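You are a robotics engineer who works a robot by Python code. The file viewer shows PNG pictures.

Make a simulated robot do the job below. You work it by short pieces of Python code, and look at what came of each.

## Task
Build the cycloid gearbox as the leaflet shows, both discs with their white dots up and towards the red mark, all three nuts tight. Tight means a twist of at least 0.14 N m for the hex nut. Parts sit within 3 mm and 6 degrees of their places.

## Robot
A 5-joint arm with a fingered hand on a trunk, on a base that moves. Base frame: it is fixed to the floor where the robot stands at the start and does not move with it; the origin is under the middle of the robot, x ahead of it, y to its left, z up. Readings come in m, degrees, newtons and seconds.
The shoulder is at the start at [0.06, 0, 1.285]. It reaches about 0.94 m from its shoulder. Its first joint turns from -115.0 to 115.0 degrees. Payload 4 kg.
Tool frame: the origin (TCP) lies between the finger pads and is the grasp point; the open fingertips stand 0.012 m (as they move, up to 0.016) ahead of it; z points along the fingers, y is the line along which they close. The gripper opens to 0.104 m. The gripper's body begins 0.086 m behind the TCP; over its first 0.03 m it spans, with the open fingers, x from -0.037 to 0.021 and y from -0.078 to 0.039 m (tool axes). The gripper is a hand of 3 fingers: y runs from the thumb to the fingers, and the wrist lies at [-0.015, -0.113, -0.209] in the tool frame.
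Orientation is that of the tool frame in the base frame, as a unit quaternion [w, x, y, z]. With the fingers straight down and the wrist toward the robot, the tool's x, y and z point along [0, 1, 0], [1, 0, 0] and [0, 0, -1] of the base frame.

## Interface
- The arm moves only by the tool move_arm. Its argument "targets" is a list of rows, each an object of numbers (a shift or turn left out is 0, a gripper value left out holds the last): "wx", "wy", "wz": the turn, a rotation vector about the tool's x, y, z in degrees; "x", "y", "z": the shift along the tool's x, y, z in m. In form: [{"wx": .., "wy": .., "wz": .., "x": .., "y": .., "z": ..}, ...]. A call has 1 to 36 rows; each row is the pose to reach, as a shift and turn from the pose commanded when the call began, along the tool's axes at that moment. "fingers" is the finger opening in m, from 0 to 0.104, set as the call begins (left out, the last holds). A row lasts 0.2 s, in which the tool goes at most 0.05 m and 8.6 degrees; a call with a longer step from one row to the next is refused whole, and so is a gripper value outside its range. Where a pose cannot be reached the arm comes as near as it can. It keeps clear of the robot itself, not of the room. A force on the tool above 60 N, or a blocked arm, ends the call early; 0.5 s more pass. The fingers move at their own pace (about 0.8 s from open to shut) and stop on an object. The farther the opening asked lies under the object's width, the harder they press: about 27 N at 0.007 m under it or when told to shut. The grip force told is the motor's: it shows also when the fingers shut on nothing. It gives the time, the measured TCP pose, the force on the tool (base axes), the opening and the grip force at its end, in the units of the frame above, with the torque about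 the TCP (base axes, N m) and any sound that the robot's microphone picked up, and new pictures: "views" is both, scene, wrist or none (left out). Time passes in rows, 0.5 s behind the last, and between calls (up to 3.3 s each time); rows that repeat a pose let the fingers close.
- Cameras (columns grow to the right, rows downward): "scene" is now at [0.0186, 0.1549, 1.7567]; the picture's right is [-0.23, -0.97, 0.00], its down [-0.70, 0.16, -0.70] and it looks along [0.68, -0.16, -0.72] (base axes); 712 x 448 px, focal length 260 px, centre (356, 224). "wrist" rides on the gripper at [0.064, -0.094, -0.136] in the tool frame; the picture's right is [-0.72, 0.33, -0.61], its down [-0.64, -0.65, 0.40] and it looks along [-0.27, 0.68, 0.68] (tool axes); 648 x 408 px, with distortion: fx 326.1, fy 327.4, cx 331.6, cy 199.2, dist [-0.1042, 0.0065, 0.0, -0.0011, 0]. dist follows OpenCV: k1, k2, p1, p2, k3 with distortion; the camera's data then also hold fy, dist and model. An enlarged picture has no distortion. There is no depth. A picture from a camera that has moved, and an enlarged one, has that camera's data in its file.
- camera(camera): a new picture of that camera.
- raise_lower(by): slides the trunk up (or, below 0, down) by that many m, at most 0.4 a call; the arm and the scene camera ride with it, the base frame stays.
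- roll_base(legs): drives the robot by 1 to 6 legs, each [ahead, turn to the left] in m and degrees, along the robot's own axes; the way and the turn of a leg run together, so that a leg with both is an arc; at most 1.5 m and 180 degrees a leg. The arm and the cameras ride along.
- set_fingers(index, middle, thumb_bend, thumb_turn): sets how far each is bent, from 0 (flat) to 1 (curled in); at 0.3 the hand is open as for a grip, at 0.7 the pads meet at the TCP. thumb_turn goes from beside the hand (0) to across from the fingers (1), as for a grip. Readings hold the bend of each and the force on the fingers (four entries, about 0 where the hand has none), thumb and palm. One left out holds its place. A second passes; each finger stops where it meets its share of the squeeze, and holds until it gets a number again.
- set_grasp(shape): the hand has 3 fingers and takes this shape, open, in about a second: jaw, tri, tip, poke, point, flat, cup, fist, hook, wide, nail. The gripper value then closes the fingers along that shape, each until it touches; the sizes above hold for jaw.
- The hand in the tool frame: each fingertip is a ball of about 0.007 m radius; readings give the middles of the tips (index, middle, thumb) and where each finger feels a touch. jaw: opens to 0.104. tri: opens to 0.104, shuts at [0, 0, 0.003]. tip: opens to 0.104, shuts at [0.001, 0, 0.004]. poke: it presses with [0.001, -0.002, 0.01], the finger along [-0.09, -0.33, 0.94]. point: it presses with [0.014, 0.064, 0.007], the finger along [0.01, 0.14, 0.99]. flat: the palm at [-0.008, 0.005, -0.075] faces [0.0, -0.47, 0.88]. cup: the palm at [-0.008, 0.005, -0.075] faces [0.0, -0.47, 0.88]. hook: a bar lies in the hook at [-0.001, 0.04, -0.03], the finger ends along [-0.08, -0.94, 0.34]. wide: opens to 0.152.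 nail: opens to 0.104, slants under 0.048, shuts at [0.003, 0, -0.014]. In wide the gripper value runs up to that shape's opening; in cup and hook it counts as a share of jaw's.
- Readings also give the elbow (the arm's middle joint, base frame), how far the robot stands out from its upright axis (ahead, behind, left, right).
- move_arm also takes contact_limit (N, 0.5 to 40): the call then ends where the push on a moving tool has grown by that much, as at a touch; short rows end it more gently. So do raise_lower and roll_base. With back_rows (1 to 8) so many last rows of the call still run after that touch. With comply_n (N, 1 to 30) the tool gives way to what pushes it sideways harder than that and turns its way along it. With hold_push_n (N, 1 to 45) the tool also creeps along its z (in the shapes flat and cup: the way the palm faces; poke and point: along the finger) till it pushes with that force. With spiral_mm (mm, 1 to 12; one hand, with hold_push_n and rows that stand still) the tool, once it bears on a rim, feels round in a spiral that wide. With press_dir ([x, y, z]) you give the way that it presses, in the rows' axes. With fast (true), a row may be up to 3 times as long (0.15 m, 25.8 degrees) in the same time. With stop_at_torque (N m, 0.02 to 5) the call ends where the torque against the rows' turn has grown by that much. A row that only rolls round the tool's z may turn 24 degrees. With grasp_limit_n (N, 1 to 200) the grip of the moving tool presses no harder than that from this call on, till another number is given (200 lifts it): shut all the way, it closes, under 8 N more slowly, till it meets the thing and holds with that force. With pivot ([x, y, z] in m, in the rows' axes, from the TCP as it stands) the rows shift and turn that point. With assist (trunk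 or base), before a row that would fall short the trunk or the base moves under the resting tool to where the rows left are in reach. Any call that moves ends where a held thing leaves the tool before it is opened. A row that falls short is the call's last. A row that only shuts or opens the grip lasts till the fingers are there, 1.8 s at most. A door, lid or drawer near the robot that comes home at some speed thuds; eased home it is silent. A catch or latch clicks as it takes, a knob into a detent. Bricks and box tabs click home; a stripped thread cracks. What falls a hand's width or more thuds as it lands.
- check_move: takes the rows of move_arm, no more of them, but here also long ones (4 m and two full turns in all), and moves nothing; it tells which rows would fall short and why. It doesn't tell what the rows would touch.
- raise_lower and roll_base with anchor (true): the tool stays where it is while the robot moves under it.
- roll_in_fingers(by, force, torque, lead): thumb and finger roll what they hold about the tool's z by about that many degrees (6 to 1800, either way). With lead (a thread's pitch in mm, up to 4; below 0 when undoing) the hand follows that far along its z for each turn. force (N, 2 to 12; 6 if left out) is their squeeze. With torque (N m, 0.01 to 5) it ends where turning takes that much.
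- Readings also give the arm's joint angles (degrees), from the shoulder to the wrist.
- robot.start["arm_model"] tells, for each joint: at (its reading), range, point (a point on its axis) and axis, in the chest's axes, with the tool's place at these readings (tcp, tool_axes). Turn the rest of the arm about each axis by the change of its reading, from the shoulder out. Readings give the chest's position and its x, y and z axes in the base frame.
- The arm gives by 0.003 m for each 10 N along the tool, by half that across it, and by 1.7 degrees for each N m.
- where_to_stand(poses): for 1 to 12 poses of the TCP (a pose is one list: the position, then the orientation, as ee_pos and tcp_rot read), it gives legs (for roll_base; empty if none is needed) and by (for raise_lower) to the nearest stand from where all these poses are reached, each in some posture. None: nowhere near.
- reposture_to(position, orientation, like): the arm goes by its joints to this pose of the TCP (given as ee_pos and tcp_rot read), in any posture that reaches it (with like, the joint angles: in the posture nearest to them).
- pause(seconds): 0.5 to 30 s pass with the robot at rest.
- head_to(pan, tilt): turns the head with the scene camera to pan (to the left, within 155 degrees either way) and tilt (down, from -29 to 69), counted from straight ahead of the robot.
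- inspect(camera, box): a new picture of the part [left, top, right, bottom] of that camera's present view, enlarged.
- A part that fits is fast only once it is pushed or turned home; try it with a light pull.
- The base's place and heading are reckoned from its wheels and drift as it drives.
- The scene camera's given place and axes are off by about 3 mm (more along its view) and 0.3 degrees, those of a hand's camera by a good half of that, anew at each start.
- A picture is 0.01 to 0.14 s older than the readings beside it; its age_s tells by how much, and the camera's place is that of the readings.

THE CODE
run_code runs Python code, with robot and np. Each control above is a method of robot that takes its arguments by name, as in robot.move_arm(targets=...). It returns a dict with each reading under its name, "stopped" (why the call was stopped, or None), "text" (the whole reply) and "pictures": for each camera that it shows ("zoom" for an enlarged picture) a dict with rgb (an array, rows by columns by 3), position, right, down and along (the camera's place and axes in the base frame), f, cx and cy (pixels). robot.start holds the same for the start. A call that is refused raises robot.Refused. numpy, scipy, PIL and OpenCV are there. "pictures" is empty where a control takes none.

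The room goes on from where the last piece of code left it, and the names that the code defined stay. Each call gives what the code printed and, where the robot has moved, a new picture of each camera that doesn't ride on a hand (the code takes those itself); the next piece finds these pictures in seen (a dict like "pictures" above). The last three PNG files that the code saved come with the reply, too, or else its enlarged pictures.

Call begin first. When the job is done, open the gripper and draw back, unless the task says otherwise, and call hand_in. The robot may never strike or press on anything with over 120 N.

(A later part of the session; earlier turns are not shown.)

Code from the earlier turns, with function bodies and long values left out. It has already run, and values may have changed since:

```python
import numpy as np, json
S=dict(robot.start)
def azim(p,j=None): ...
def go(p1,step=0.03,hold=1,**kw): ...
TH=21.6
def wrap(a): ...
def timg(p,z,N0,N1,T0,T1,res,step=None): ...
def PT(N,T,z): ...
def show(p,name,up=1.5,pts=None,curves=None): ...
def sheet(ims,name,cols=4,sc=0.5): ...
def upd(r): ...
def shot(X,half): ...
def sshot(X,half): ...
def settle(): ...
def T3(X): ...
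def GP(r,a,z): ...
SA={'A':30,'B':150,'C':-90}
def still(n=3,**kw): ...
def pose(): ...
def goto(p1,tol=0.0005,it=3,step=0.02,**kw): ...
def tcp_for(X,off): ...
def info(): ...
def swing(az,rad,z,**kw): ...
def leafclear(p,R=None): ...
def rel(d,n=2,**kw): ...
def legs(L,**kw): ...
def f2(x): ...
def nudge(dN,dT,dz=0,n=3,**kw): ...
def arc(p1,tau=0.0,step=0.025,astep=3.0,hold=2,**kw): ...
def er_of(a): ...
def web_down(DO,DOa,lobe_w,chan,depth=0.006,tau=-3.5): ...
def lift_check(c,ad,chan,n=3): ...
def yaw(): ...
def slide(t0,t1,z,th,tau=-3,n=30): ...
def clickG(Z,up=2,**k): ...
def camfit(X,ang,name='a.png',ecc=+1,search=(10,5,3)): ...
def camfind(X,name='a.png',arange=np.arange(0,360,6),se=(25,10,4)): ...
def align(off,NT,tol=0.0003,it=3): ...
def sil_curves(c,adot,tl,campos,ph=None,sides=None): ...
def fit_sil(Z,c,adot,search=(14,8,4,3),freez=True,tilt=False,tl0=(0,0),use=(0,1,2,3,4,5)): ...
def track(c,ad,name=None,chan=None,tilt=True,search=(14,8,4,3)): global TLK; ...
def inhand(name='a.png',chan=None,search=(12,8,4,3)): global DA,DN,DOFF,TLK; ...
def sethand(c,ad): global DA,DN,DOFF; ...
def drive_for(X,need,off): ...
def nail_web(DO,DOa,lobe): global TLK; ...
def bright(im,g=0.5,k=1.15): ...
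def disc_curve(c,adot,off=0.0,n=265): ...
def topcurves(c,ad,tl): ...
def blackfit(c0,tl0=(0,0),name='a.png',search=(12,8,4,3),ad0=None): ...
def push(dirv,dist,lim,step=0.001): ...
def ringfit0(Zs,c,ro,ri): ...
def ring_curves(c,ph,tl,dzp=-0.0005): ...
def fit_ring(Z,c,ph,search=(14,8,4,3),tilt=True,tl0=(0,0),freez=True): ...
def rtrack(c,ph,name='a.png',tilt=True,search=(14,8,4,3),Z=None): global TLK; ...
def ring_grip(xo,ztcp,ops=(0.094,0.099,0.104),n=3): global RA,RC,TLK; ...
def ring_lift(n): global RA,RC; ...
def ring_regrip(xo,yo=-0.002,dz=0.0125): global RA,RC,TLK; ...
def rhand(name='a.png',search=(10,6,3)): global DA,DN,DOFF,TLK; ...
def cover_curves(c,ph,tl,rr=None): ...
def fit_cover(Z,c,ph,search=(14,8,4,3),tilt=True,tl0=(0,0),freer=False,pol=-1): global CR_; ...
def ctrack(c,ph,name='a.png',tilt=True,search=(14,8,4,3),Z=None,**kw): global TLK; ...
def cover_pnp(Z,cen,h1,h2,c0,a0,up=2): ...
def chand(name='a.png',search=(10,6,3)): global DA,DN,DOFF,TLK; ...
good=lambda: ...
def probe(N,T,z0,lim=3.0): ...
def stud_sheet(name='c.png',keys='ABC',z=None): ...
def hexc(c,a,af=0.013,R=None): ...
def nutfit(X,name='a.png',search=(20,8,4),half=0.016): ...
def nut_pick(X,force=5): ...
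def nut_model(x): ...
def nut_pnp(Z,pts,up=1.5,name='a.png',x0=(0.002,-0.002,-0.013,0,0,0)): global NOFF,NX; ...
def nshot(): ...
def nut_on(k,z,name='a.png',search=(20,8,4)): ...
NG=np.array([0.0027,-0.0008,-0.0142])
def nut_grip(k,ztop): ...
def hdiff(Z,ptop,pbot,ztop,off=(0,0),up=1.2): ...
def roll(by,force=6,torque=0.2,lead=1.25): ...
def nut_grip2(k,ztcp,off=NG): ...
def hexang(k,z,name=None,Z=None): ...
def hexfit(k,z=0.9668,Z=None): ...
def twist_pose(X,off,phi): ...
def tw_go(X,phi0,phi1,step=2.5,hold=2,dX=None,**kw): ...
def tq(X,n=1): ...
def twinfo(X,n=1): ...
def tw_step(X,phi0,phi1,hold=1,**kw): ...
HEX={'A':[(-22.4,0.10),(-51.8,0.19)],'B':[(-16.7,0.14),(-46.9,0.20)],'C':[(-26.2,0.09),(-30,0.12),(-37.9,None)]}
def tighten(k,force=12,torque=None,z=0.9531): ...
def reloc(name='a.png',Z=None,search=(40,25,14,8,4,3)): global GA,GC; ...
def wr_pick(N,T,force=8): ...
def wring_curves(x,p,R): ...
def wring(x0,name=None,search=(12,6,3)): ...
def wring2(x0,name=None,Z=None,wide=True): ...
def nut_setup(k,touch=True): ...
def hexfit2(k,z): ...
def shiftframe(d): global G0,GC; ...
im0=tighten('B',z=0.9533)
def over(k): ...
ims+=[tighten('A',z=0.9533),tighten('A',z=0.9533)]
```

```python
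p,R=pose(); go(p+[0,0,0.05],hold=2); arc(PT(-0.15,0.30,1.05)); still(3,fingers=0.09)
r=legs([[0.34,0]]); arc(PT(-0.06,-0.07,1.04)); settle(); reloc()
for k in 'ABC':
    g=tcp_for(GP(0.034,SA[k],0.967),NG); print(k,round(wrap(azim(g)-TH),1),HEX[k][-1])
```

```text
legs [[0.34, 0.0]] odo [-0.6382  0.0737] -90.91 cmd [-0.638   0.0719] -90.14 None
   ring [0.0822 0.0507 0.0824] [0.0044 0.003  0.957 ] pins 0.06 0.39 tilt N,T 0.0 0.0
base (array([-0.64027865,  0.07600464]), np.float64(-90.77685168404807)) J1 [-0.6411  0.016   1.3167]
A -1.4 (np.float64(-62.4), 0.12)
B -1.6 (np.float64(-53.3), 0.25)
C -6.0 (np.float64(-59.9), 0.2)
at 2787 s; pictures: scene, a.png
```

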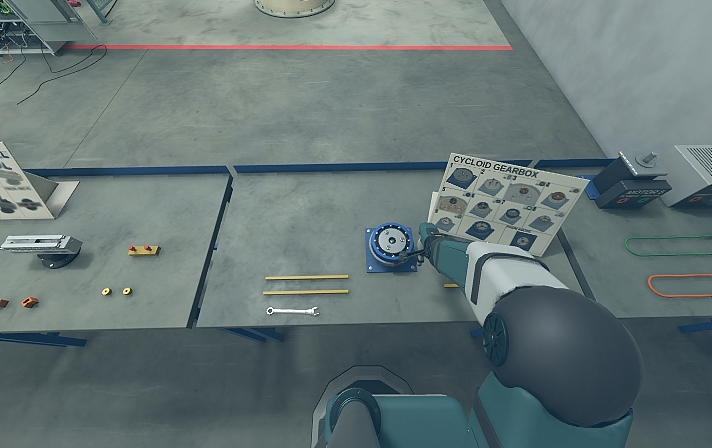

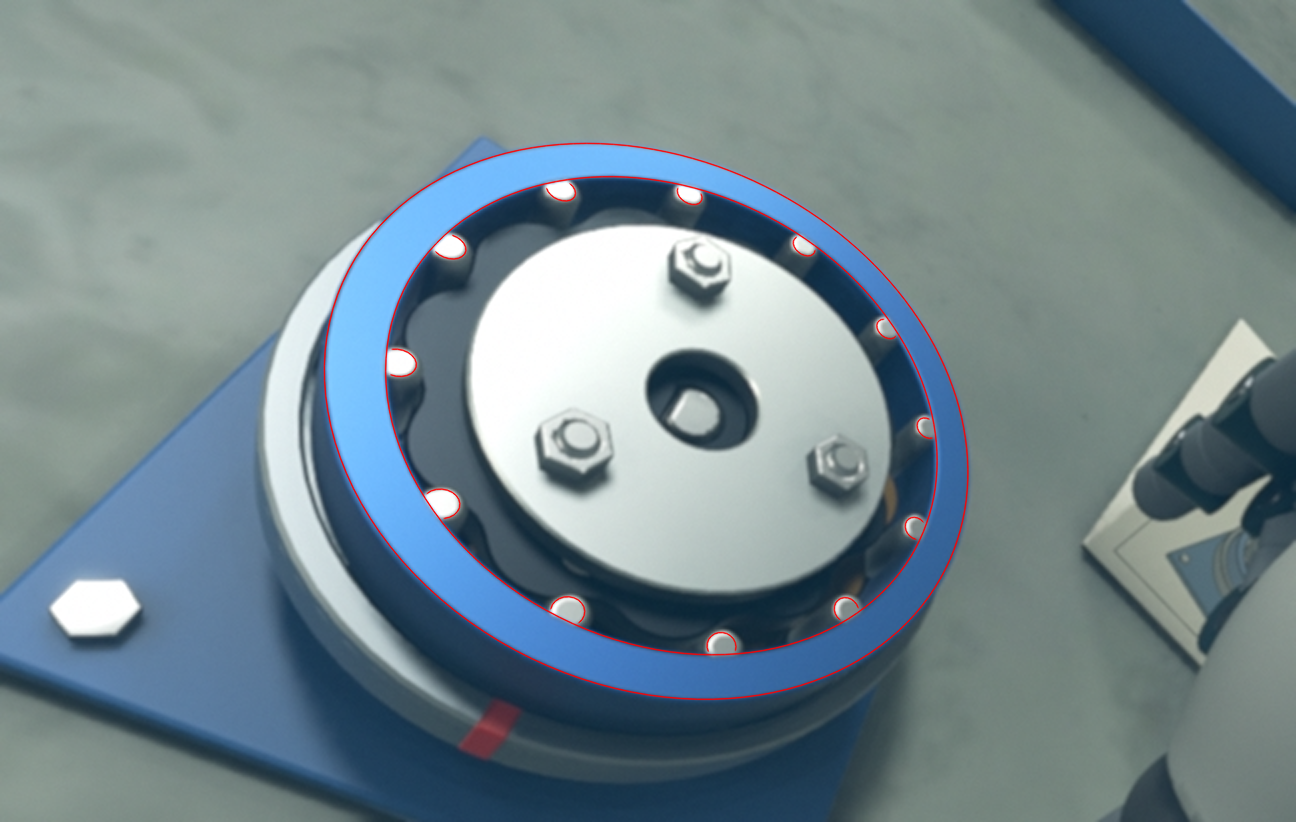

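```python
still(4,fingers=0.036); arc(tcp_for(GP(0.034,SA['A'],0.995),NG)); goto(tcp_for(GP(0.034,SA['A'],0.973),NG)); settle()
ds=[]
for i in range(3):
    a,im,d=hexfit2('A',0.9668); ds.append(d); nudge(0,0,0.001*(-1)**i,n=3); settle()
print(np.mean(ds,0))
```

```text
hex A angle -2.1 centre mm -1.47 1.34
   hex A angle -2.1 centre mm -0.85 1.21
   hex A angle -2.3 centre mm -0.27 0.11
[-0.00086333  0.00088667]
at 2799 s; pictures: scene, 2350_zoom.png, 2353_zoom.png, 2356_zoom.png
```

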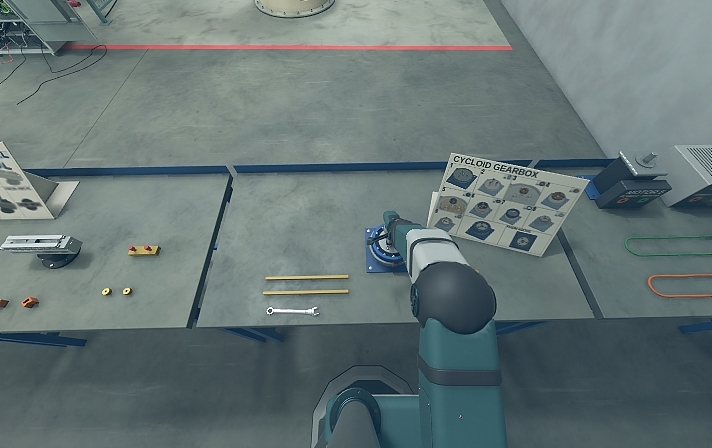

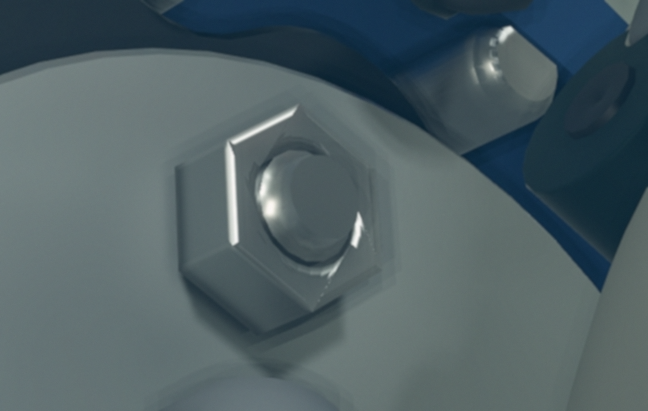

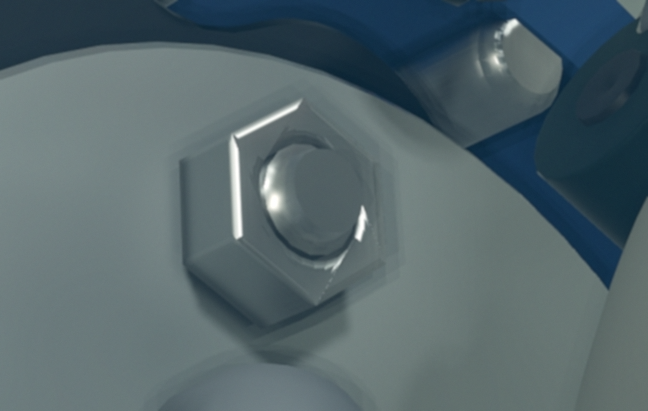

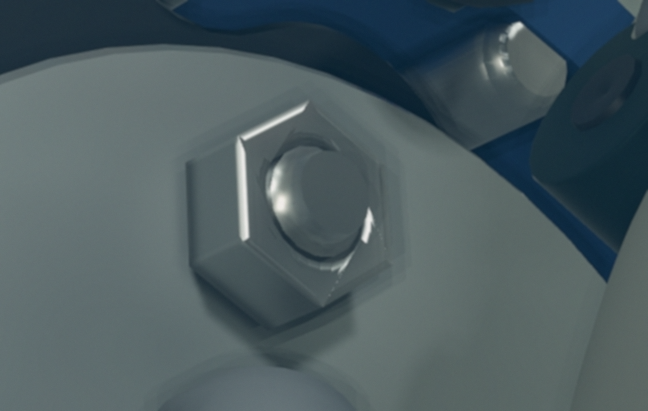

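```python
shiftframe([-0.0011,0.0010]); PC=np.array([0.0027,-0.0008,-0.0105])
nut_grip2('A',0.9535); X=GP(0.034,SA['A'],0.9638)
print('zero',tq(X,8).mean().round(3),S['mean force'])
r=still(8,fingers=0.0,grasp_limit_n=18); twinfo(X,4); print(S['mean force'],S.get('touch'))
phi=0
while phi<16:
    r=tw_step(X,phi,phi+4); phi+=4; print(phi,end=' '); v=twinfo(X,4); print('     mean',v.mean().round(3),S['mean force'],S.get('touch'))
    if r['stopped'] or v.mean()>0.2 or np.linalg.norm(S['wrist_force'])>12: break
show(shot(X,0.02),'a.png')
```

```text
aligned [0.0296 0.0168 0.971 ]
aligned [0.0293 0.0169 0.9674]
t2804 TCP [0.0301 0.0142 0.9532] yawT -1.45 tilt [0.02 0.01] F [-0.5, 0.3, -0.8] T [0.02, -0.01, 0.01] op 0.0235 gf 0.0 ff [0.0, 0.1, 0.0, 0.0, 0.0, 0.0] | stops so far: 1
zero -0.0 [0.03, 0.05, -0.39]
yaw -1.4 pc [0.2 0.3 0.4] Tz [-0.085 -0.091  0.038 -0.022] F [2.5, 1.6, 1.3] op 0.0077 gf 17.8 ff [17.1, 0.0, 0.0, 0.1, 14.1, 0.1] tips [0.0077, 0.0111, -0.0126] [0.0028, -0.0119, -0.0146]
[1.84, 1.38, 1.11] [[0.0051, 0.0069, -0.0063], None, [-0.0005, -0.006, -0.0077]]
4 yaw -4.5 pc [0.4 0.2 1.1] Tz [ 0.026  0.036  0.046 -0.004] F [1.5, 2.8, 1.1] op 0.0076 gf 17.8 ff [16.6, 0.0, 0.0, 0.0, 14.2, 0.1] tips [0.0077, 0.0111, -0.0126] [0.0045, -0.0124, -0.015]
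     mean 0.026 [1.91, 2.27, 0.53] [[0.0064, 0.0069, -0.0062], None, [0.0014, -0.006, -0.0074]]
8 yaw -8.0 pc [0.3 0.  1.2] Tz [0.004 0.004 0.065 0.043] F [0.6, 2.0, 0.4] op 0.0076 gf 17.8 ff [16.1, 0.0, 0.0, 0.1, 14.2, 0.0] tips [0.0077, 0.0111, -0.0126] [0.004, -0.0106, -0.0154]
     mean 0.029 [2.11, 2.14, 0.23] [[0.0062, 0.0069, -0.0076], None, [0.0025, -0.0063, -0.0095]]
12 yaw -11.3 pc [0.1 0.4 0.4] Tz [0.052 0.092 0.062 0.082] F [1.2, 1.0, 0.4] op 0.0078 gf 17.8 ff [15.3, 0.0, 0.0, 0.1, 14.2, 0.0] tips [0.0077, 0.0111, -0.0126] [0.004, -0.0106, -0.0154]
     mean 0.072 [1.32, 1.46, -0.27] [[0.0061, 0.0071, -0.0071], None, [0.0047, -0.006, -0.0084]]
16 yaw -14.7 pc [0.2 0.6 0.5] Tz [0.03  0.049 0.048 0.069] F [2.2, -2.4, 0.2] op 0.0078 gf 17.5 ff [15.7, 0.1, 0.0, 0.1, 14.1, 0.0] tips [0.0077, 0.0111, -0.0126] [0.004, -0.0106, -0.0154]
     mean 0.049 [1.28, -2.22, 0.17] [[0.0038, 0.0071, -0.0064], None, [0.0032, -0.0062, -0.0085]]
at 2821 s; pictures: scene, a.png
```

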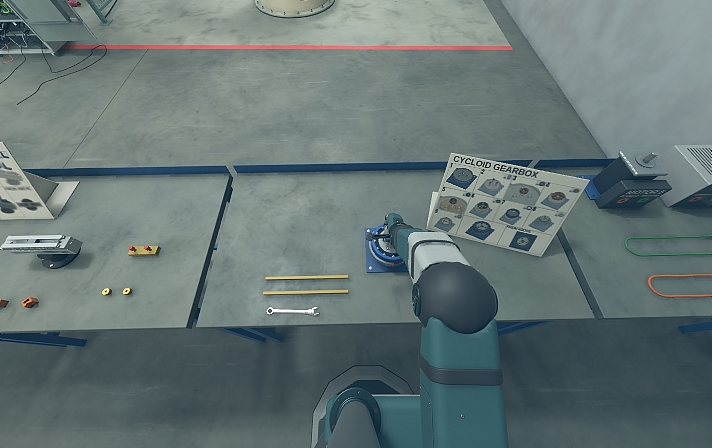

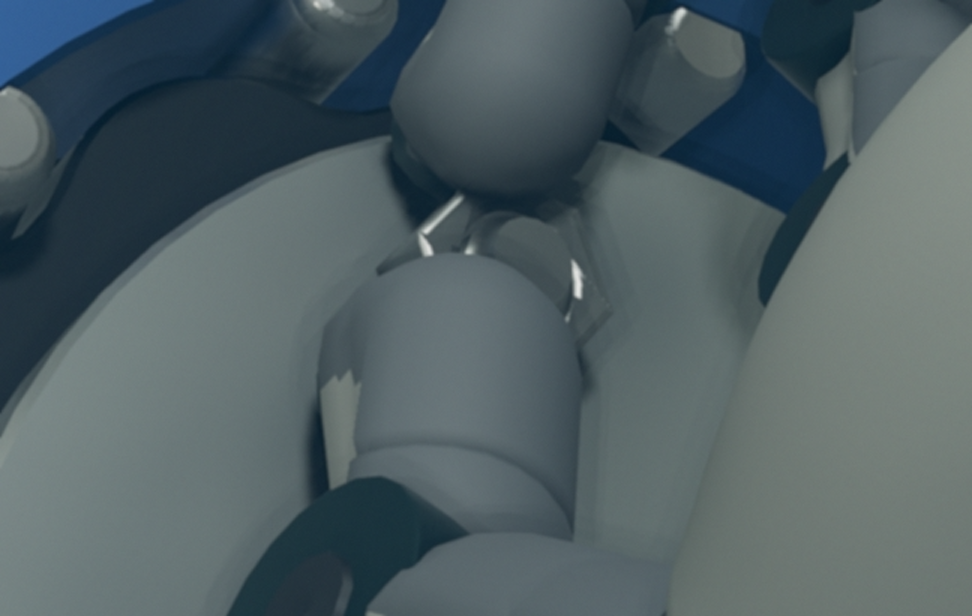

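```python
r=upd(robot.set_fingers(thumb_turn=1.0)); v=twinfo(X,4); print('     mean',v.mean().round(3),S['mean force'],S.get('touch'),S['bend'])
for i in range(3):
    if np.linalg.norm(S['mean force'])>14 or v.mean()>0.19: break
    rel([-0.001,0,0],2); v=twinfo(X,4); print('     mean',v.mean().round(3),S['mean force'],S.get('touch'))
show(shot(X,0.02),'a.png')
```

```text
yaw -14.7 pc [1.8 1.7 0.3] Tz [0.026 0.065 0.028 0.037] F [7.8, 2.3, 0.9] op 0.0001 gf 5.1 ff [9.3, 0.0, 0.0, 0.1, 0.0, 0.0] tips [0.0044, 0.0099, -0.0141] [0.0102, -0.001, -0.0198]
     mean 0.039 [8.04, 3.16, 0.49] [[0.0, 0.0056, -0.0087], None, None] [0.75, 1.0, 1.0, 1.0]
yaw -14.7 pc [1.9 0.5 0.8] Tz [0.061 0.06  0.06  0.081] F [9.2, 3.3, -0.8] op 0.0001 gf 4.3 ff [9.8, 0.1, 0.0, 0.0, 0.1, 0.0] tips [0.0044, 0.0099, -0.0141] [0.0102, -0.001, -0.0198]
     mean 0.065 [8.41, 3.63, 0.05] [[0.0, 0.0052, -0.0088], None, None]
yaw -14.7 pc [ 2.  -0.4  0.7] Tz [0.072 0.07  0.052 0.072] F [8.9, 4.3, 1.4] op 0.0001 gf 4.9 ff [10.1, 0.0, 0.0, 0.0, 0.1, 0.0] tips [0.0044, 0.0099, -0.0141] [0.0102, -0.001, -0.0198]
     mean 0.066 [8.84, 4.24, 1.17] [[0.0004, 0.0052, -0.0085], None, None]
yaw -14.8 pc [ 1.4 -1.7  1.1] Tz [0.009 0.062 0.054 0.061] F [7.9, 5.0, 2.2] op 0.0001 gf 8.2 ff [9.0, 0.0, 0.0, 0.0, 7.3, 0.1] tips [0.003, 0.0105, -0.0143] [0.0102, -0.0017, -0.02]
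     mean 0.046 [8.15, 4.74, 1.43] [[0.0016, 0.0049, -0.01], None, [0.0068, -0.0019, -0.0129]]
at 2830 s; pictures: scene, a.png
```

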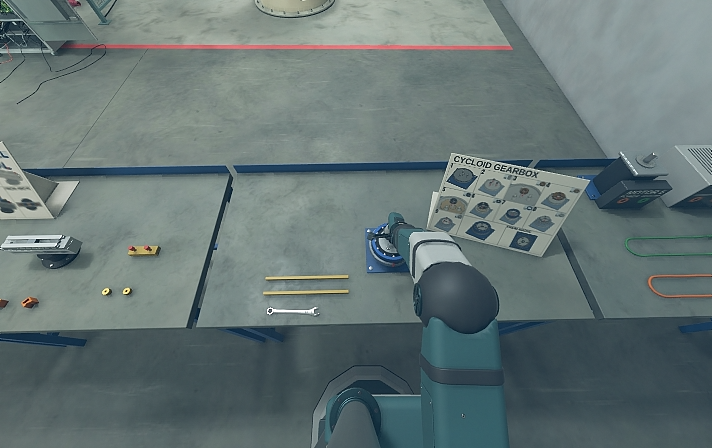

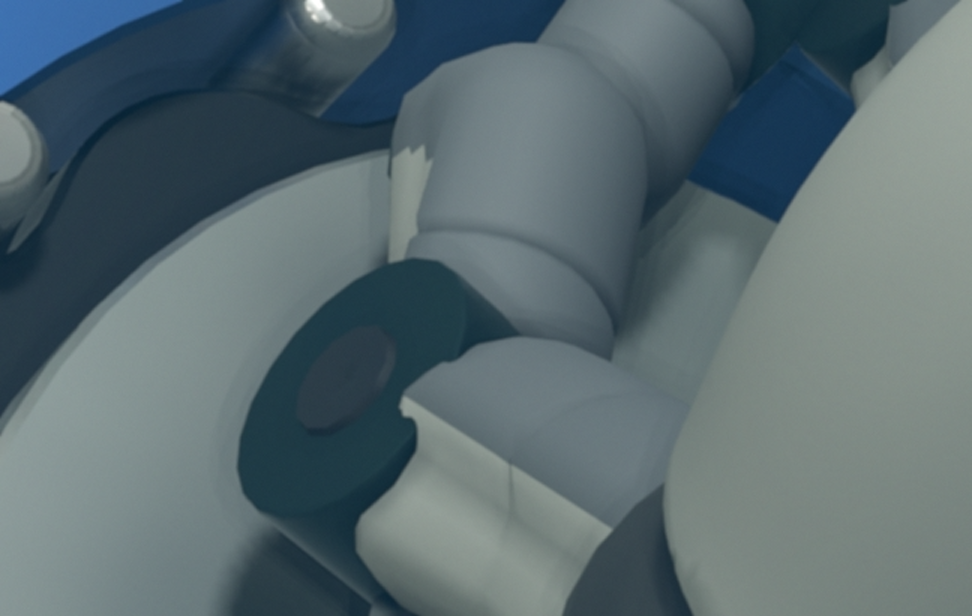

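```python
p,R=pose(); d_=R.T@np.array([0,0,1.0])
r=upd(robot.move_arm(targets=[dict(x=float(d_[0]*s),y=float(d_[1]*s),z=float(d_[2]*s)) for s in (0.002,0.005,0.01,0.016,0.024,0.032,0.035,0.035)])); info()
upd(robot.set_grasp(shape='nail')); still(4,fingers=0.036,grasp_limit_n=200); tw_go(X+[0,0,0.035],16,0); goto(tcp_for(GP(0.034,SA['A'],0.975),NG)); settle()
a,im,d=hexfit2('A',0.9668); sheet([im],'c.png',cols=1,sc=1)
```

```text
t2831 TCP [0.0295 0.0123 0.9878] yawT -14.75 tilt [9.56 0.04] F [-0.4, -0.7, -0.7] T [0.01, 0.0, 0.0] op 0.0001 gf 0.1 ff [0.0, 0.0, 0.0, 0.0, 0.1, 0.0] | stops so far: 1
   hex A angle -2.1 centre mm 0.65 -0.07
at 2839 s; pictures: scene, c.png
```

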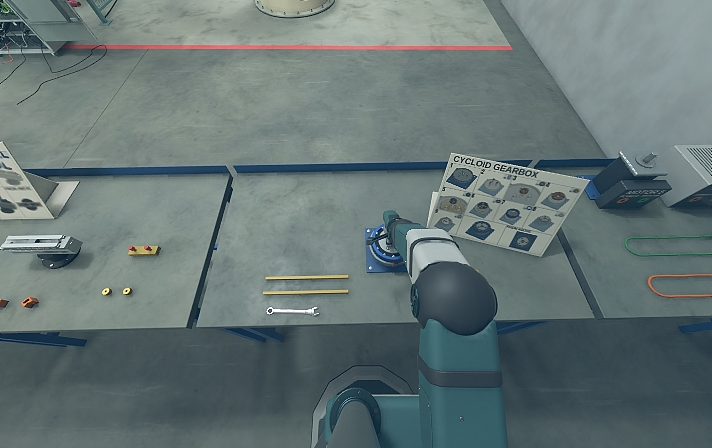

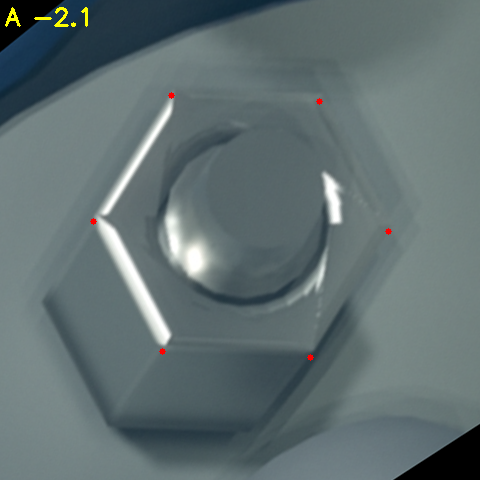

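```python
p,R=pose(); go(p+[0,0,0.06],hold=2); arc(PT(-0.2,0.08,1.05)); still(3,fingers=0.09)
r=legs([[0.205,0]]); print(leafclear(PT(-0.04,-0.07,1.04)))
for k in 'ABC':
    g=tcp_for(GP(0.034,SA[k],0.967),NG); print(k,round(wrap(azim(g)-TH),1),leafclear(g))
arc(PT(-0.04,-0.08,1.04)); settle(); reloc()
```

```text
legs [[0.205, 0.0]] odo [-0.6426 -0.1338] -90.77 cmd [-0.6421 -0.1306] -90.78 None
('palm', np.float64(0.204), [-101.0, 47.0, 0.0, 99.0, 0.0, -3.0, 0.0])
A 15.7 ('thumb', np.float64(0.177), [-106.0, 69.0, 0.0, 70.0, 0.0, 4.0, 0.0])
B 17.1 ('palm', np.float64(0.207), [-108.0, 62.0, 0.0, 86.0, 0.0, -5.0, 0.0])
C 12.1 ('palm', np.float64(0.153), [-103.0, 63.0, 0.0, 83.0, 0.0, -3.0, 0.0])
   ring [0.0735 0.0552 0.0805] [2.400e-03 4.000e-04 9.576e-01] pins -0.61 0.32 tilt N,T 0.0 0.0
base (array([-0.64288435, -0.1299722 ]), np.float64(-90.75722481390376)) J1 [-0.6437 -0.19    1.3173]
at 2850 s; pictures: scene, a.png
```

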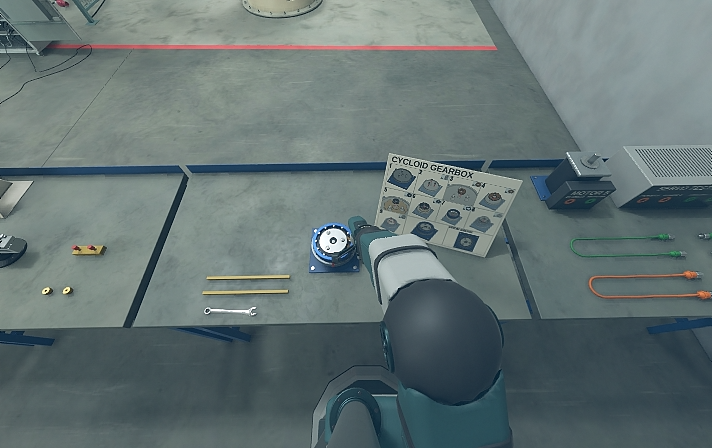

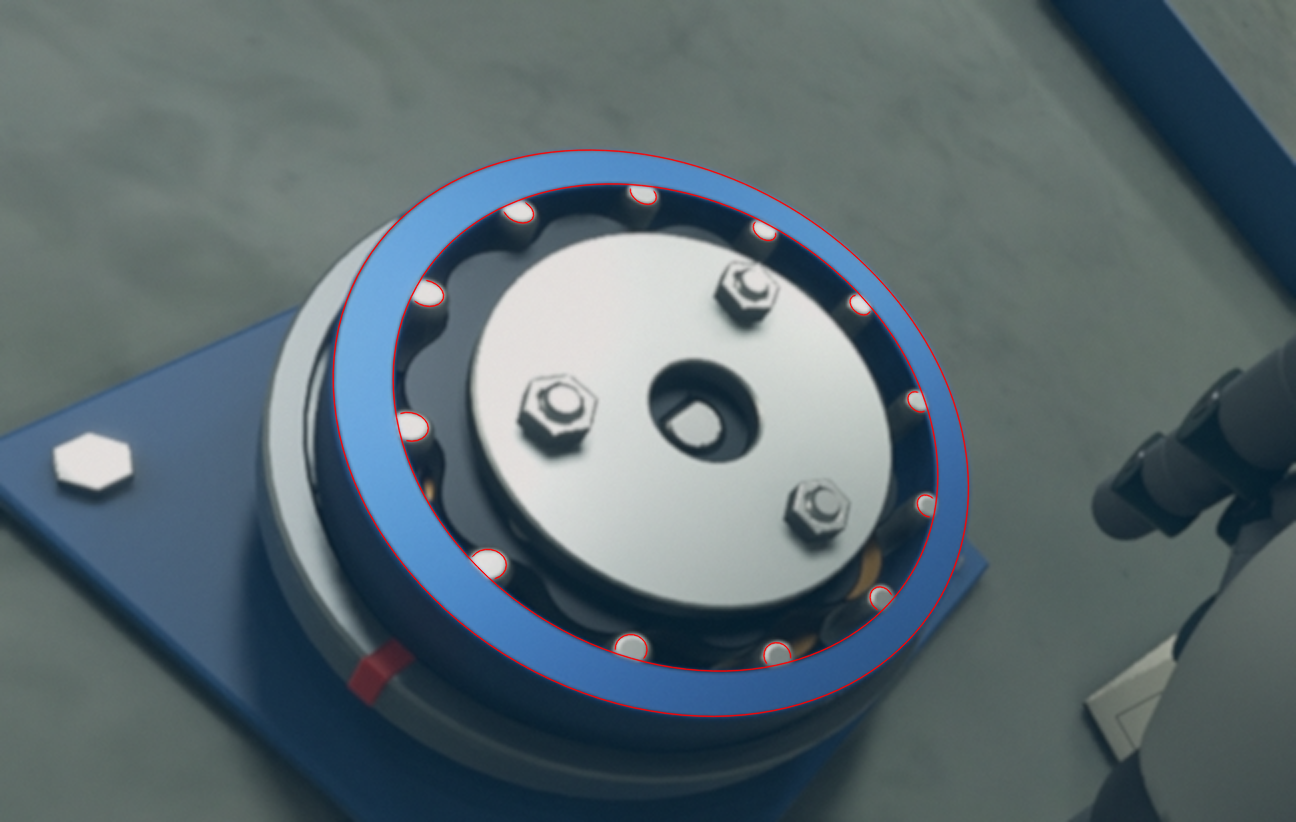

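```python
def trim(k,n=3):
    ds=[]
    for i in range(n):
        a,im,d=hexfit2(k,0.9668); ds.append(d); nudge(0,0,0.001*(-1)**i,n=3); settle()
    d=np.mean(ds,0)-np.array([0.0004,-0.0002]); shiftframe(d); print('trim',d.round(4))
still(4,fingers=0.036); arc(tcp_for(GP(0.034,SA['A'],0.995),NG)); goto(tcp_for(GP(0.034,SA['A'],0.974),NG)); settle(); trim('A')
ims=[tighten('A',z=0.9536),tighten('A',z=0.9536)]; sheet(ims,'c.png',cols=2,sc=1)
```

```text
hex A angle -1.8 centre mm -0.27 -0.31
   hex A angle -1.7 centre mm 0.77 0.03
   hex A angle -2.2 centre mm 0.55 -0.49
trim [-0.     -0.0001]
aligned [0.0296 0.018  0.9711]
aligned [0.0294 0.0168 0.9676]
t2868 TCP [0.0309 0.0145 0.9534] yawT 15.55 tilt [ 0.07 -0.03] F [-0.8, -0.1, -0.3] T [-0.02, 0.0, 0.01] op 0.0249 gf 0.1 ff [0.0, 0.0, 0.0, 0.1, 0.0, 0.0] | stops so far: 1
t2876 TCP [0.0284 0.0168 0.9511] yawT 15.98 tilt [-0.21 -0.08] F [-5.8, 8.3, -1.3] T [-0.05, -0.04, 0.07] op 0.016 gf 0.1 ff [9.5, 0.0, 0.0, 0.0, 0.0, 0.0] | stops so far: 1
fingers rolled: 79.0
strokes: 2
stopped: it turns too hard, or the strokes slip, at about 0.22 N m
  dt 7.6 {'stopped': 'it turns too hard, or the strokes slip, at about 0.22 N m', 'touch': [[0.0002, 0.0082, -0.0094], None, None], 'fingers rolled': 79.0, 'strokes': 2}
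   hex A angle -9.1 centre mm -0.78 -0.35
A [(-22.4, 0.1), (-51.8, 0.19), (np.float64(-54.2), 0.14), (np.float64(-61.9), 0.22), (np.float64(-62.4), 0.12), (np.float64(-69.1), 0.22)]
aligned [0.0296 0.0171 0.9719]
aligned [0.0297 0.0165 0.968 ]
t2886 TCP [0.0312 0.0141 0.9538] yawT 15.60 tilt [ 0.01 -0.13] F [-0.7, 0.6, -0.1] T [0.0, 0.02, 0.01] op 0.0241 gf 0.1 ff [0.0, 0.1, 0.0, 0.0, 0.1, 0.0] | stops so far: 1
t2894 TCP [0.0311 0.0135 0.9537] yawT 15.52 tilt [-0.02  0.29] F [0.0, 0.0, -0.2] T [0.0, 0.0, 0.01] op 0.0171 gf 0.1 ff [0.1, 0.1, 0.0, 0.1, 0.0, 0.0] | stops so far: 1
fingers rolled: 76.0
strokes: 2
stopped: it turns too hard, or the strokes slip, at about 0.25 N m
  dt 7.4 {'stopped': 'it turns too hard, or the strokes slip, at about 0.25 N m', 'fingers rolled': 76.0, 'strokes': 2}
   hex A angle -9.2 centre mm -0.16 -0.33
A [(-22.4, 0.1), (-51.8, 0.19), (np.float64(-54.2), 0.14), (np.float64(-61.9), 0.22), (np.float64(-62.4), 0.12), (np.float64(-69.1), 0.22), (np.float64(-69.2), 0.25)]
at 2895 s; pictures: scene, c.png
```

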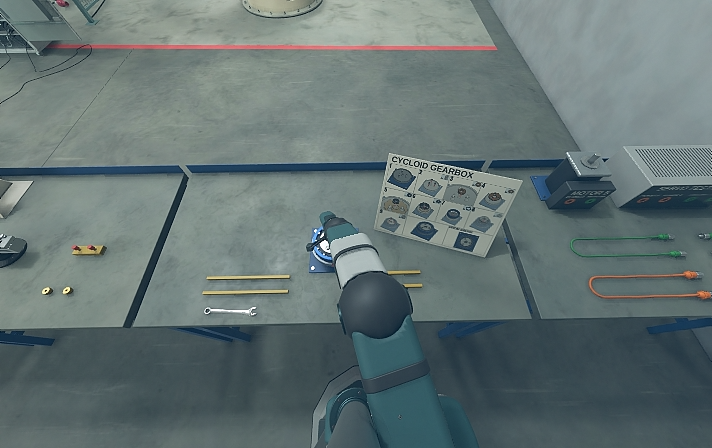

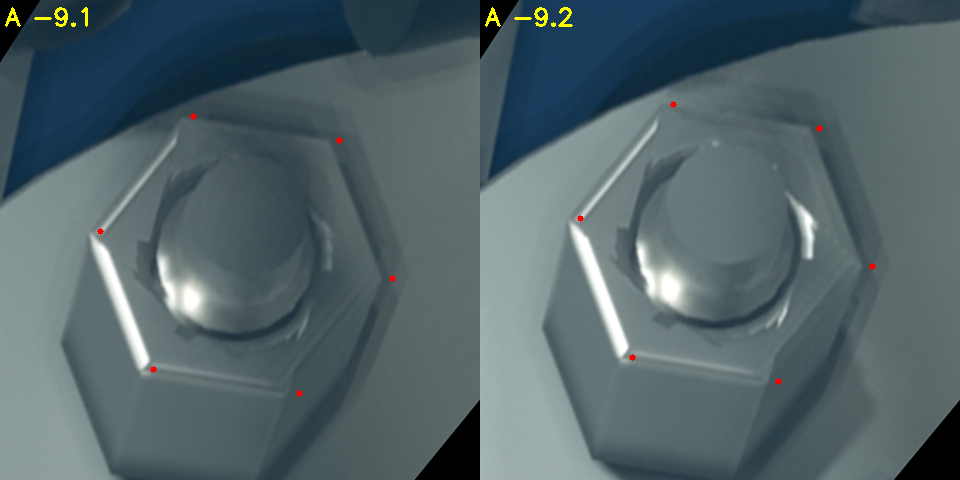

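```python
ims=[over('B')]; ims+=[tighten('B',z=0.9536),tighten('B',z=0.9536)]
ims+=[over('C')]; ims+=[tighten('C',z=0.9536),tighten('C',z=0.9536)]
sheet(ims,'c.png',cols=3,sc=0.8)
```

```text
hex B angle 6.1 centre mm -0.71 -0.19
aligned [-0.0301  0.0169  0.9708]
aligned [-0.0291  0.0185  0.9667]
t2910 TCP [-0.0276  0.0162  0.9525] yawT 17.05 tilt [0.06 0.01] F [-0.6, 0.4, 0.1] T [-0.01, 0.03, 0.02] op 0.0237 gf 0.0 ff [0.0, 0.1, 0.0, 0.0, 0.0, 0.1] | stops so far: 1
t2918 TCP [-0.0276  0.015   0.9528] yawT 17.10 tilt [0.03 0.02] F [0.4, 0.1, -0.5] T [0.01, -0.01, -0.01] op 0.0171 gf 0.1 ff [0.0, 0.0, 0.0, 0.1, 0.0, 0.0] | stops so far: 1
fingers rolled: 84.0
strokes: 2
stopped: it turns too hard, or the strokes slip, at about 0.27 N m
  dt 7.6 {'stopped': 'it turns too hard, or the strokes slip, at about 0.27 N m', 'fingers rolled': 84.0, 'strokes': 2}
   hex B angle -0.4 centre mm -0.26 -0.71
B [(-16.7, 0.14), (-46.9, 0.2), (np.float64(-53.3), 0.25), (np.float64(-60.4), 0.27)]
aligned [-0.0298  0.0169  0.9715]
aligned [-0.0295  0.0168  0.9678]
t2926 TCP [-0.0279  0.0144  0.9536] yawT 17.11 tilt [-0.07  0.07] F [-0.8, -1.0, -0.7] T [-0.02, 0.0, 0.02] op 0.0241 gf 0.0 ff [0.0, 0.0, 0.1, 0.0, 0.0, 0.0] | stops so far: 1
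t2934 TCP [-0.0282  0.0139  0.9544] yawT 17.05 tilt [-0.07  0.08] F [0.4, 0.0, -0.1] T [-0.01, 0.01, -0.03] op 0.0165 gf 0.1 ff [0.1, 0.1, 0.0, 0.0, 0.0, 0.0] | stops so far: 1
fingers rolled: 91.0
strokes: 2
stopped: it turns too hard, or the strokes slip, at about 0.20 N m
  dt 7.6 {'stopped': 'it turns too hard, or the strokes slip, at about 0.20 N m', 'fingers rolled': 91.0, 'strokes': 2}
   hex B angle -1.7 centre mm -0.37 -0.48
B [(-16.7, 0.14), (-46.9, 0.2), (np.float64(-53.3), 0.25), (np.float64(-60.4), 0.27), (np.float64(-61.7), 0.2)]
   hex C angle 0.3 centre mm 0.03 -0.4
aligned [ 0.     -0.0341  0.9725]
aligned [ 2.000e-04 -3.420e-02  9.672e-01]
t2950 TCP [ 0.0015 -0.0367  0.953 ] yawT 11.75 tilt [ 0.16 -0.22] F [0.2, -0.4, -0.3] T [0.02, -0.01, 0.01] op 0.0242 gf 0.1 ff [0.0, 0.0, 0.2, 0.0, 0.0, 0.0] | stops so far: 1
t2958 TCP [ 0.0021 -0.0363  0.9542] yawT 11.81 tilt [ 0.16 -0.22] F [0.5, 0.7, 2.9] T [-0.01, 0.02, 0.02] op 0.0148 gf 0.2 ff [0.1, 0.0, 0.0, 0.1, 3.6, 0.2] | stops so far: 1
fingers rolled: 59.0
strokes: 2
stopped: it turns too hard, or the strokes slip, at about 0.32 N m
  dt 7.6 {'stopped': 'it turns too hard, or the strokes slip, at about 0.32 N m', 'touch': [None, None, [-0.0002, -0.0075, -0.0112]], 'fingers rolled': 59.0, 'strokes': 2}
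   hex C angle -13.7 centre mm -0.25 -0.02
C [(-26.2, 0.09), (-30, 0.12), (-37.9, None), (np.float64(-40.5), None), (np.float64(-45.7), None), (np.float64(-59.7), 0.25), (np.float64(-59.9), 0.2), (np.float64(-73.7), 0.32)]
aligned [-1.000e-04 -3.430e-02  9.711e-01]
aligned [-2.000e-04 -3.460e-02  9.675e-01]
t2967 TCP [ 0.0012 -0.0371  0.9533] yawT 12.20 tilt [-0.09  0.17] F [-0.7, -1.1, 0.3] T [0.01, 0.0, 0.02] op 0.0251 gf 0.1 ff [0.0, 0.0, 0.1, 0.1, 0.0, 0.1] | stops so far: 1
t2975 TCP [ 0.0011 -0.0379  0.953 ] yawT 12.18 tilt [-0.09  0.17] F [-0.6, 0.4, -1.3] T [-0.01, 0.0, -0.01] op 0.0169 gf 0.2 ff [0.0, 0.0, 0.0, 0.0, 0.1, 0.1] | stops so far: 1
fingers rolled: 71.0
strokes: 2
stopped: it turns too hard, or the strokes slip, at about 0.20 N m
  dt 7.6 {'stopped': 'it turns too hard, or the strokes slip, at about 0.20 N m', 'fingers rolled': 71.0, 'strokes': 2}
   hex C angle -14.0 centre mm -0.51 -0.29
C [(-26.2, 0.09), (-30, 0.12), (-37.9, None), (np.float64(-40.5), None), (np.float64(-45.7), None), (np.float64(-59.7), 0.25), (np.float64(-59.9), 0.2), (np.float64(-73.7), 0.32), (np.float64(-74.0), 0.2)]
at 2976 s; pictures: scene, c.png
```

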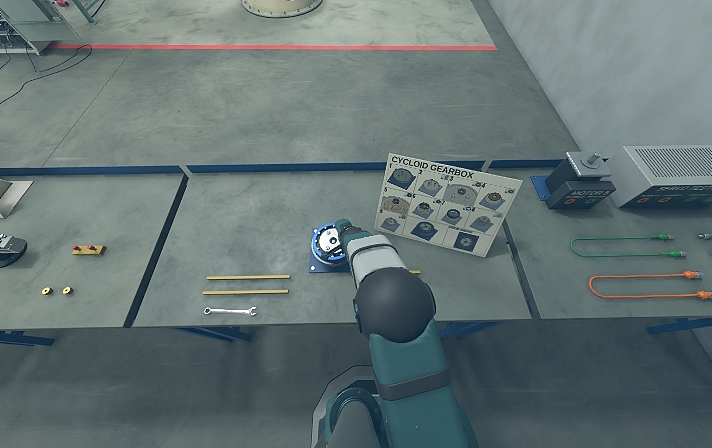

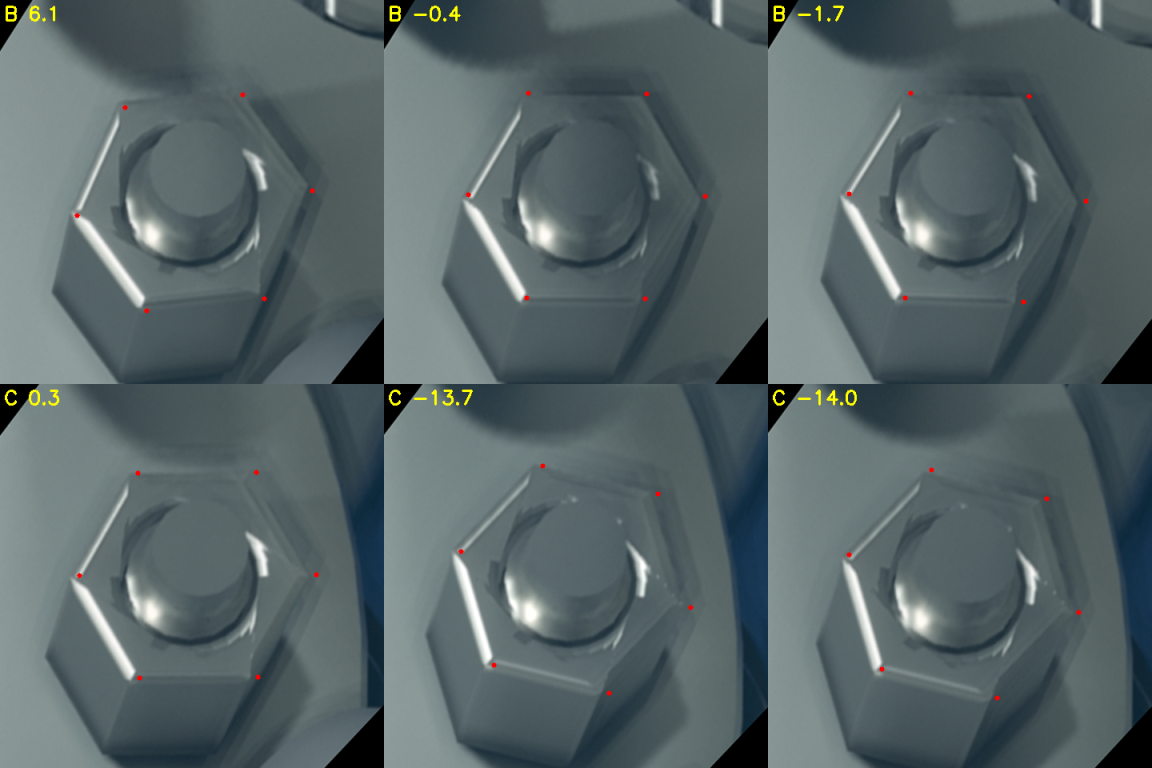

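```python
p,R=pose(); go(p+[0,0,0.05],hold=2); still(4,fingers=0.09)
arc(PT(-0.04,-0.08,1.04)); settle()
c,ph=rtrack(PT(0.0004,-0.0006,0.9571),TH-0.6,None,tilt=True)
stud_sheet('c.png')
Z=shot(PT(0,0,0.95),0.085); im=timg(Z,0.959,-0.1,0.1,-0.1,0.1,0.00025); sheet([im],'b.png',cols=1,sc=1)
arc(PT(-0.13,-0.06,0.975)); settle(); info(); show(shot(PT(-0.048,0,0.948),0.03),'a.png')
```

```text
ring [0.0722 0.0532 0.0834] [ 5.00e-04 -3.00e-04  9.57e-01] pins -0.58 0.33 tilt N,T -0.08 -0.07
t2983 TCP [-0.1289 -0.0607  0.9759] yawT 12.39 tilt [0.06 0.08] F [-0.4, 1.1, 0.4] T [0.0, 0.0, 0.03] op 0.0884 gf 0.0 ff [0.1, 0.1, 0.0, 0.0, 0.0, 0.1] | stops so far: 1
at 2983 s; pictures: scene, c.png, b.png, a.png
```

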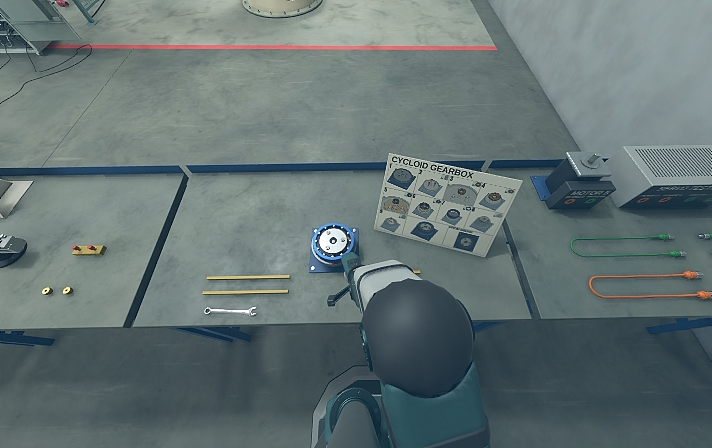

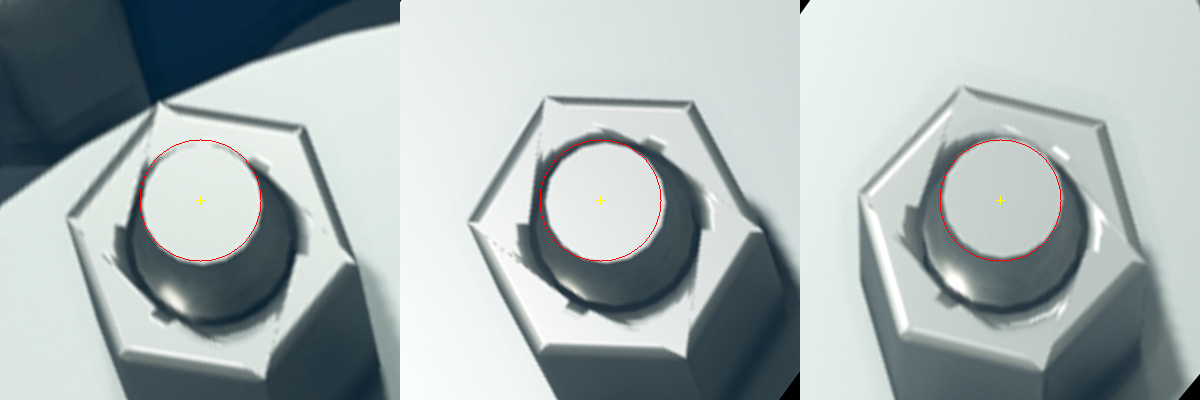

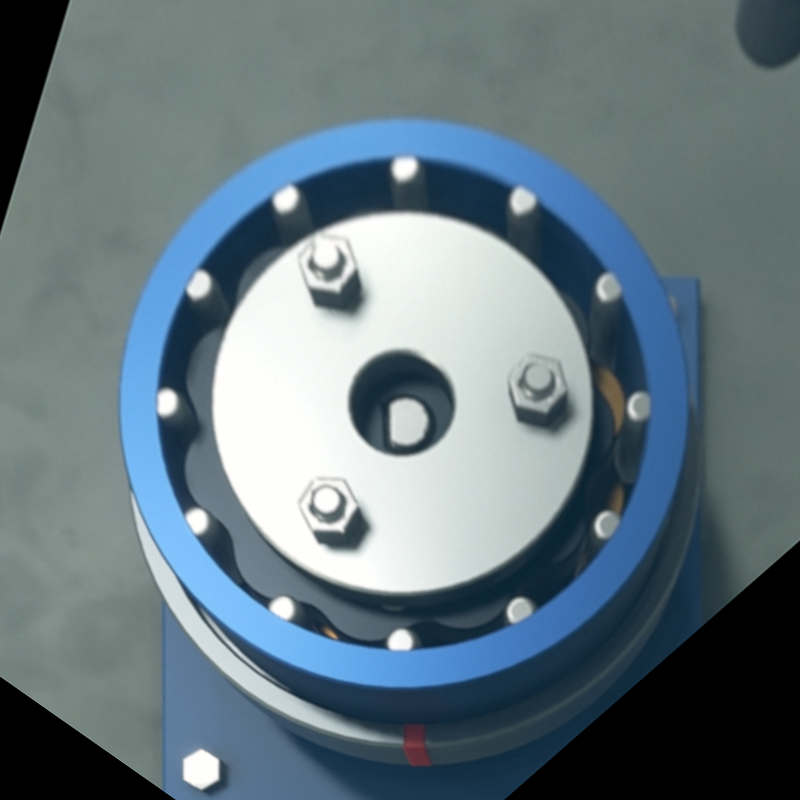

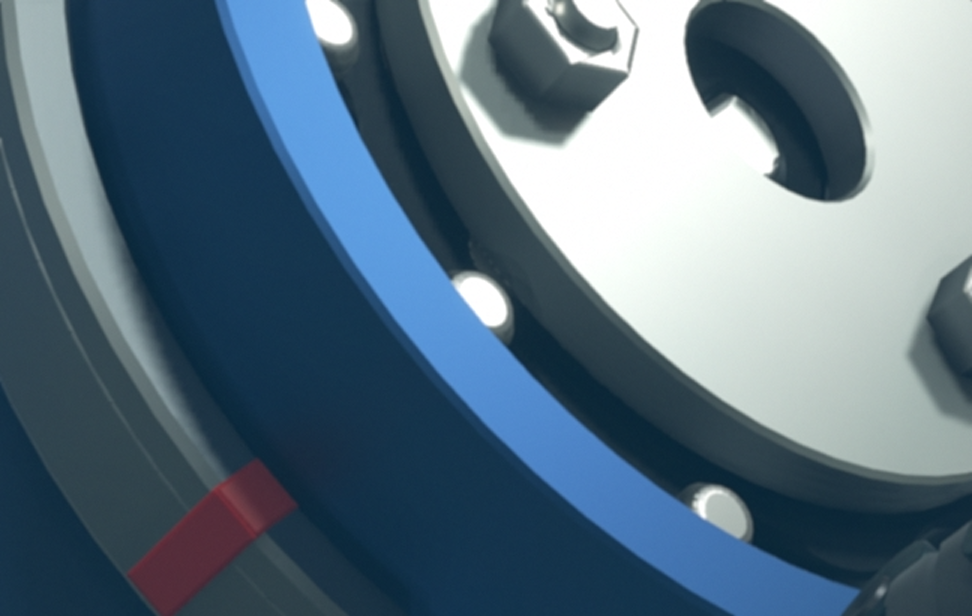

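```python
p,R=pose(); go(p+[0,0,0.1],hold=2); upd(robot.set_grasp(shape='jaw')); still(4,fingers=0.104)
swing(40,0.45,1.15); info()
r=upd(robot.head_to(pan=95,tilt=55)); show(sshot(PT(-0.05,0.05,0.9),0.33),'a.png'); show(sshot(PT(0,0,0.93),0.1),'b.png')
```

```text
t2991 TCP [-0.3604 -0.5376  1.152 ] yawT -52.78 tilt [ 0.01 -0.04] F [-0.6, 0.1, -0.5] T [-0.02, 0.03, 0.0] op 0.1013 gf 0.0 ff [0.0, 0.0, 0.0, 0.0, 0.0, 0.1] | stops so far: 1
at 2992 s; pictures: scene, a.png, b.png
```

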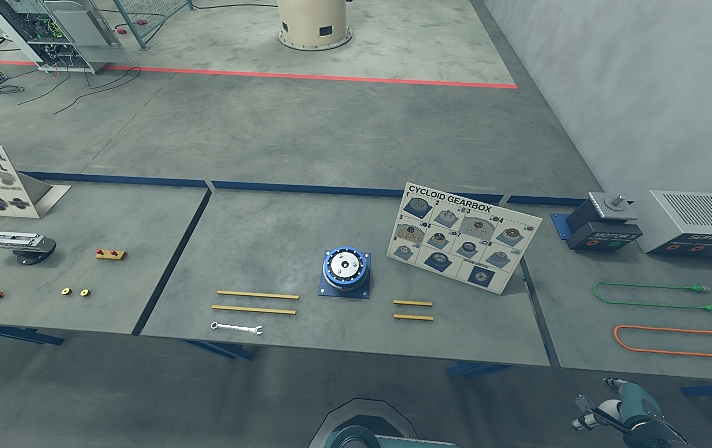

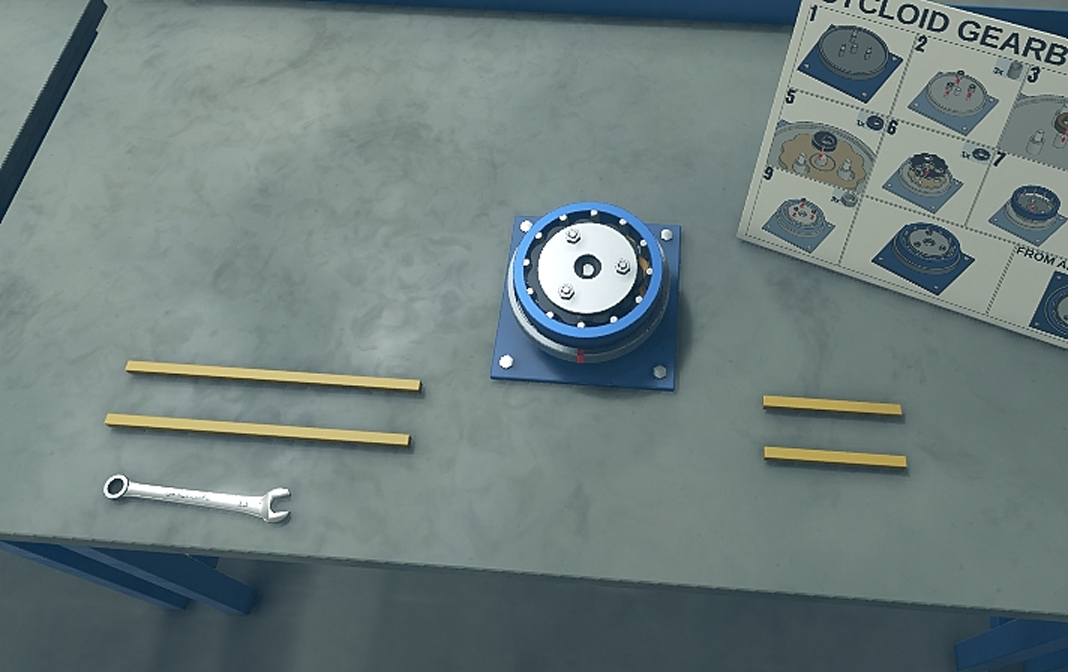

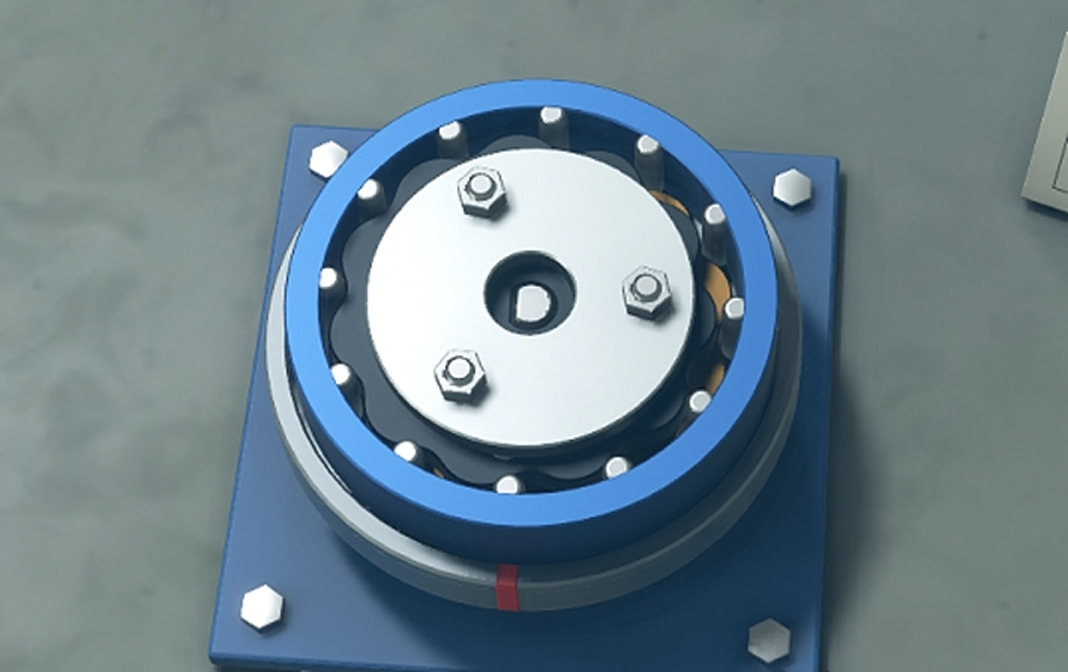

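Request:
hand_in()

```text
Handed in.
```

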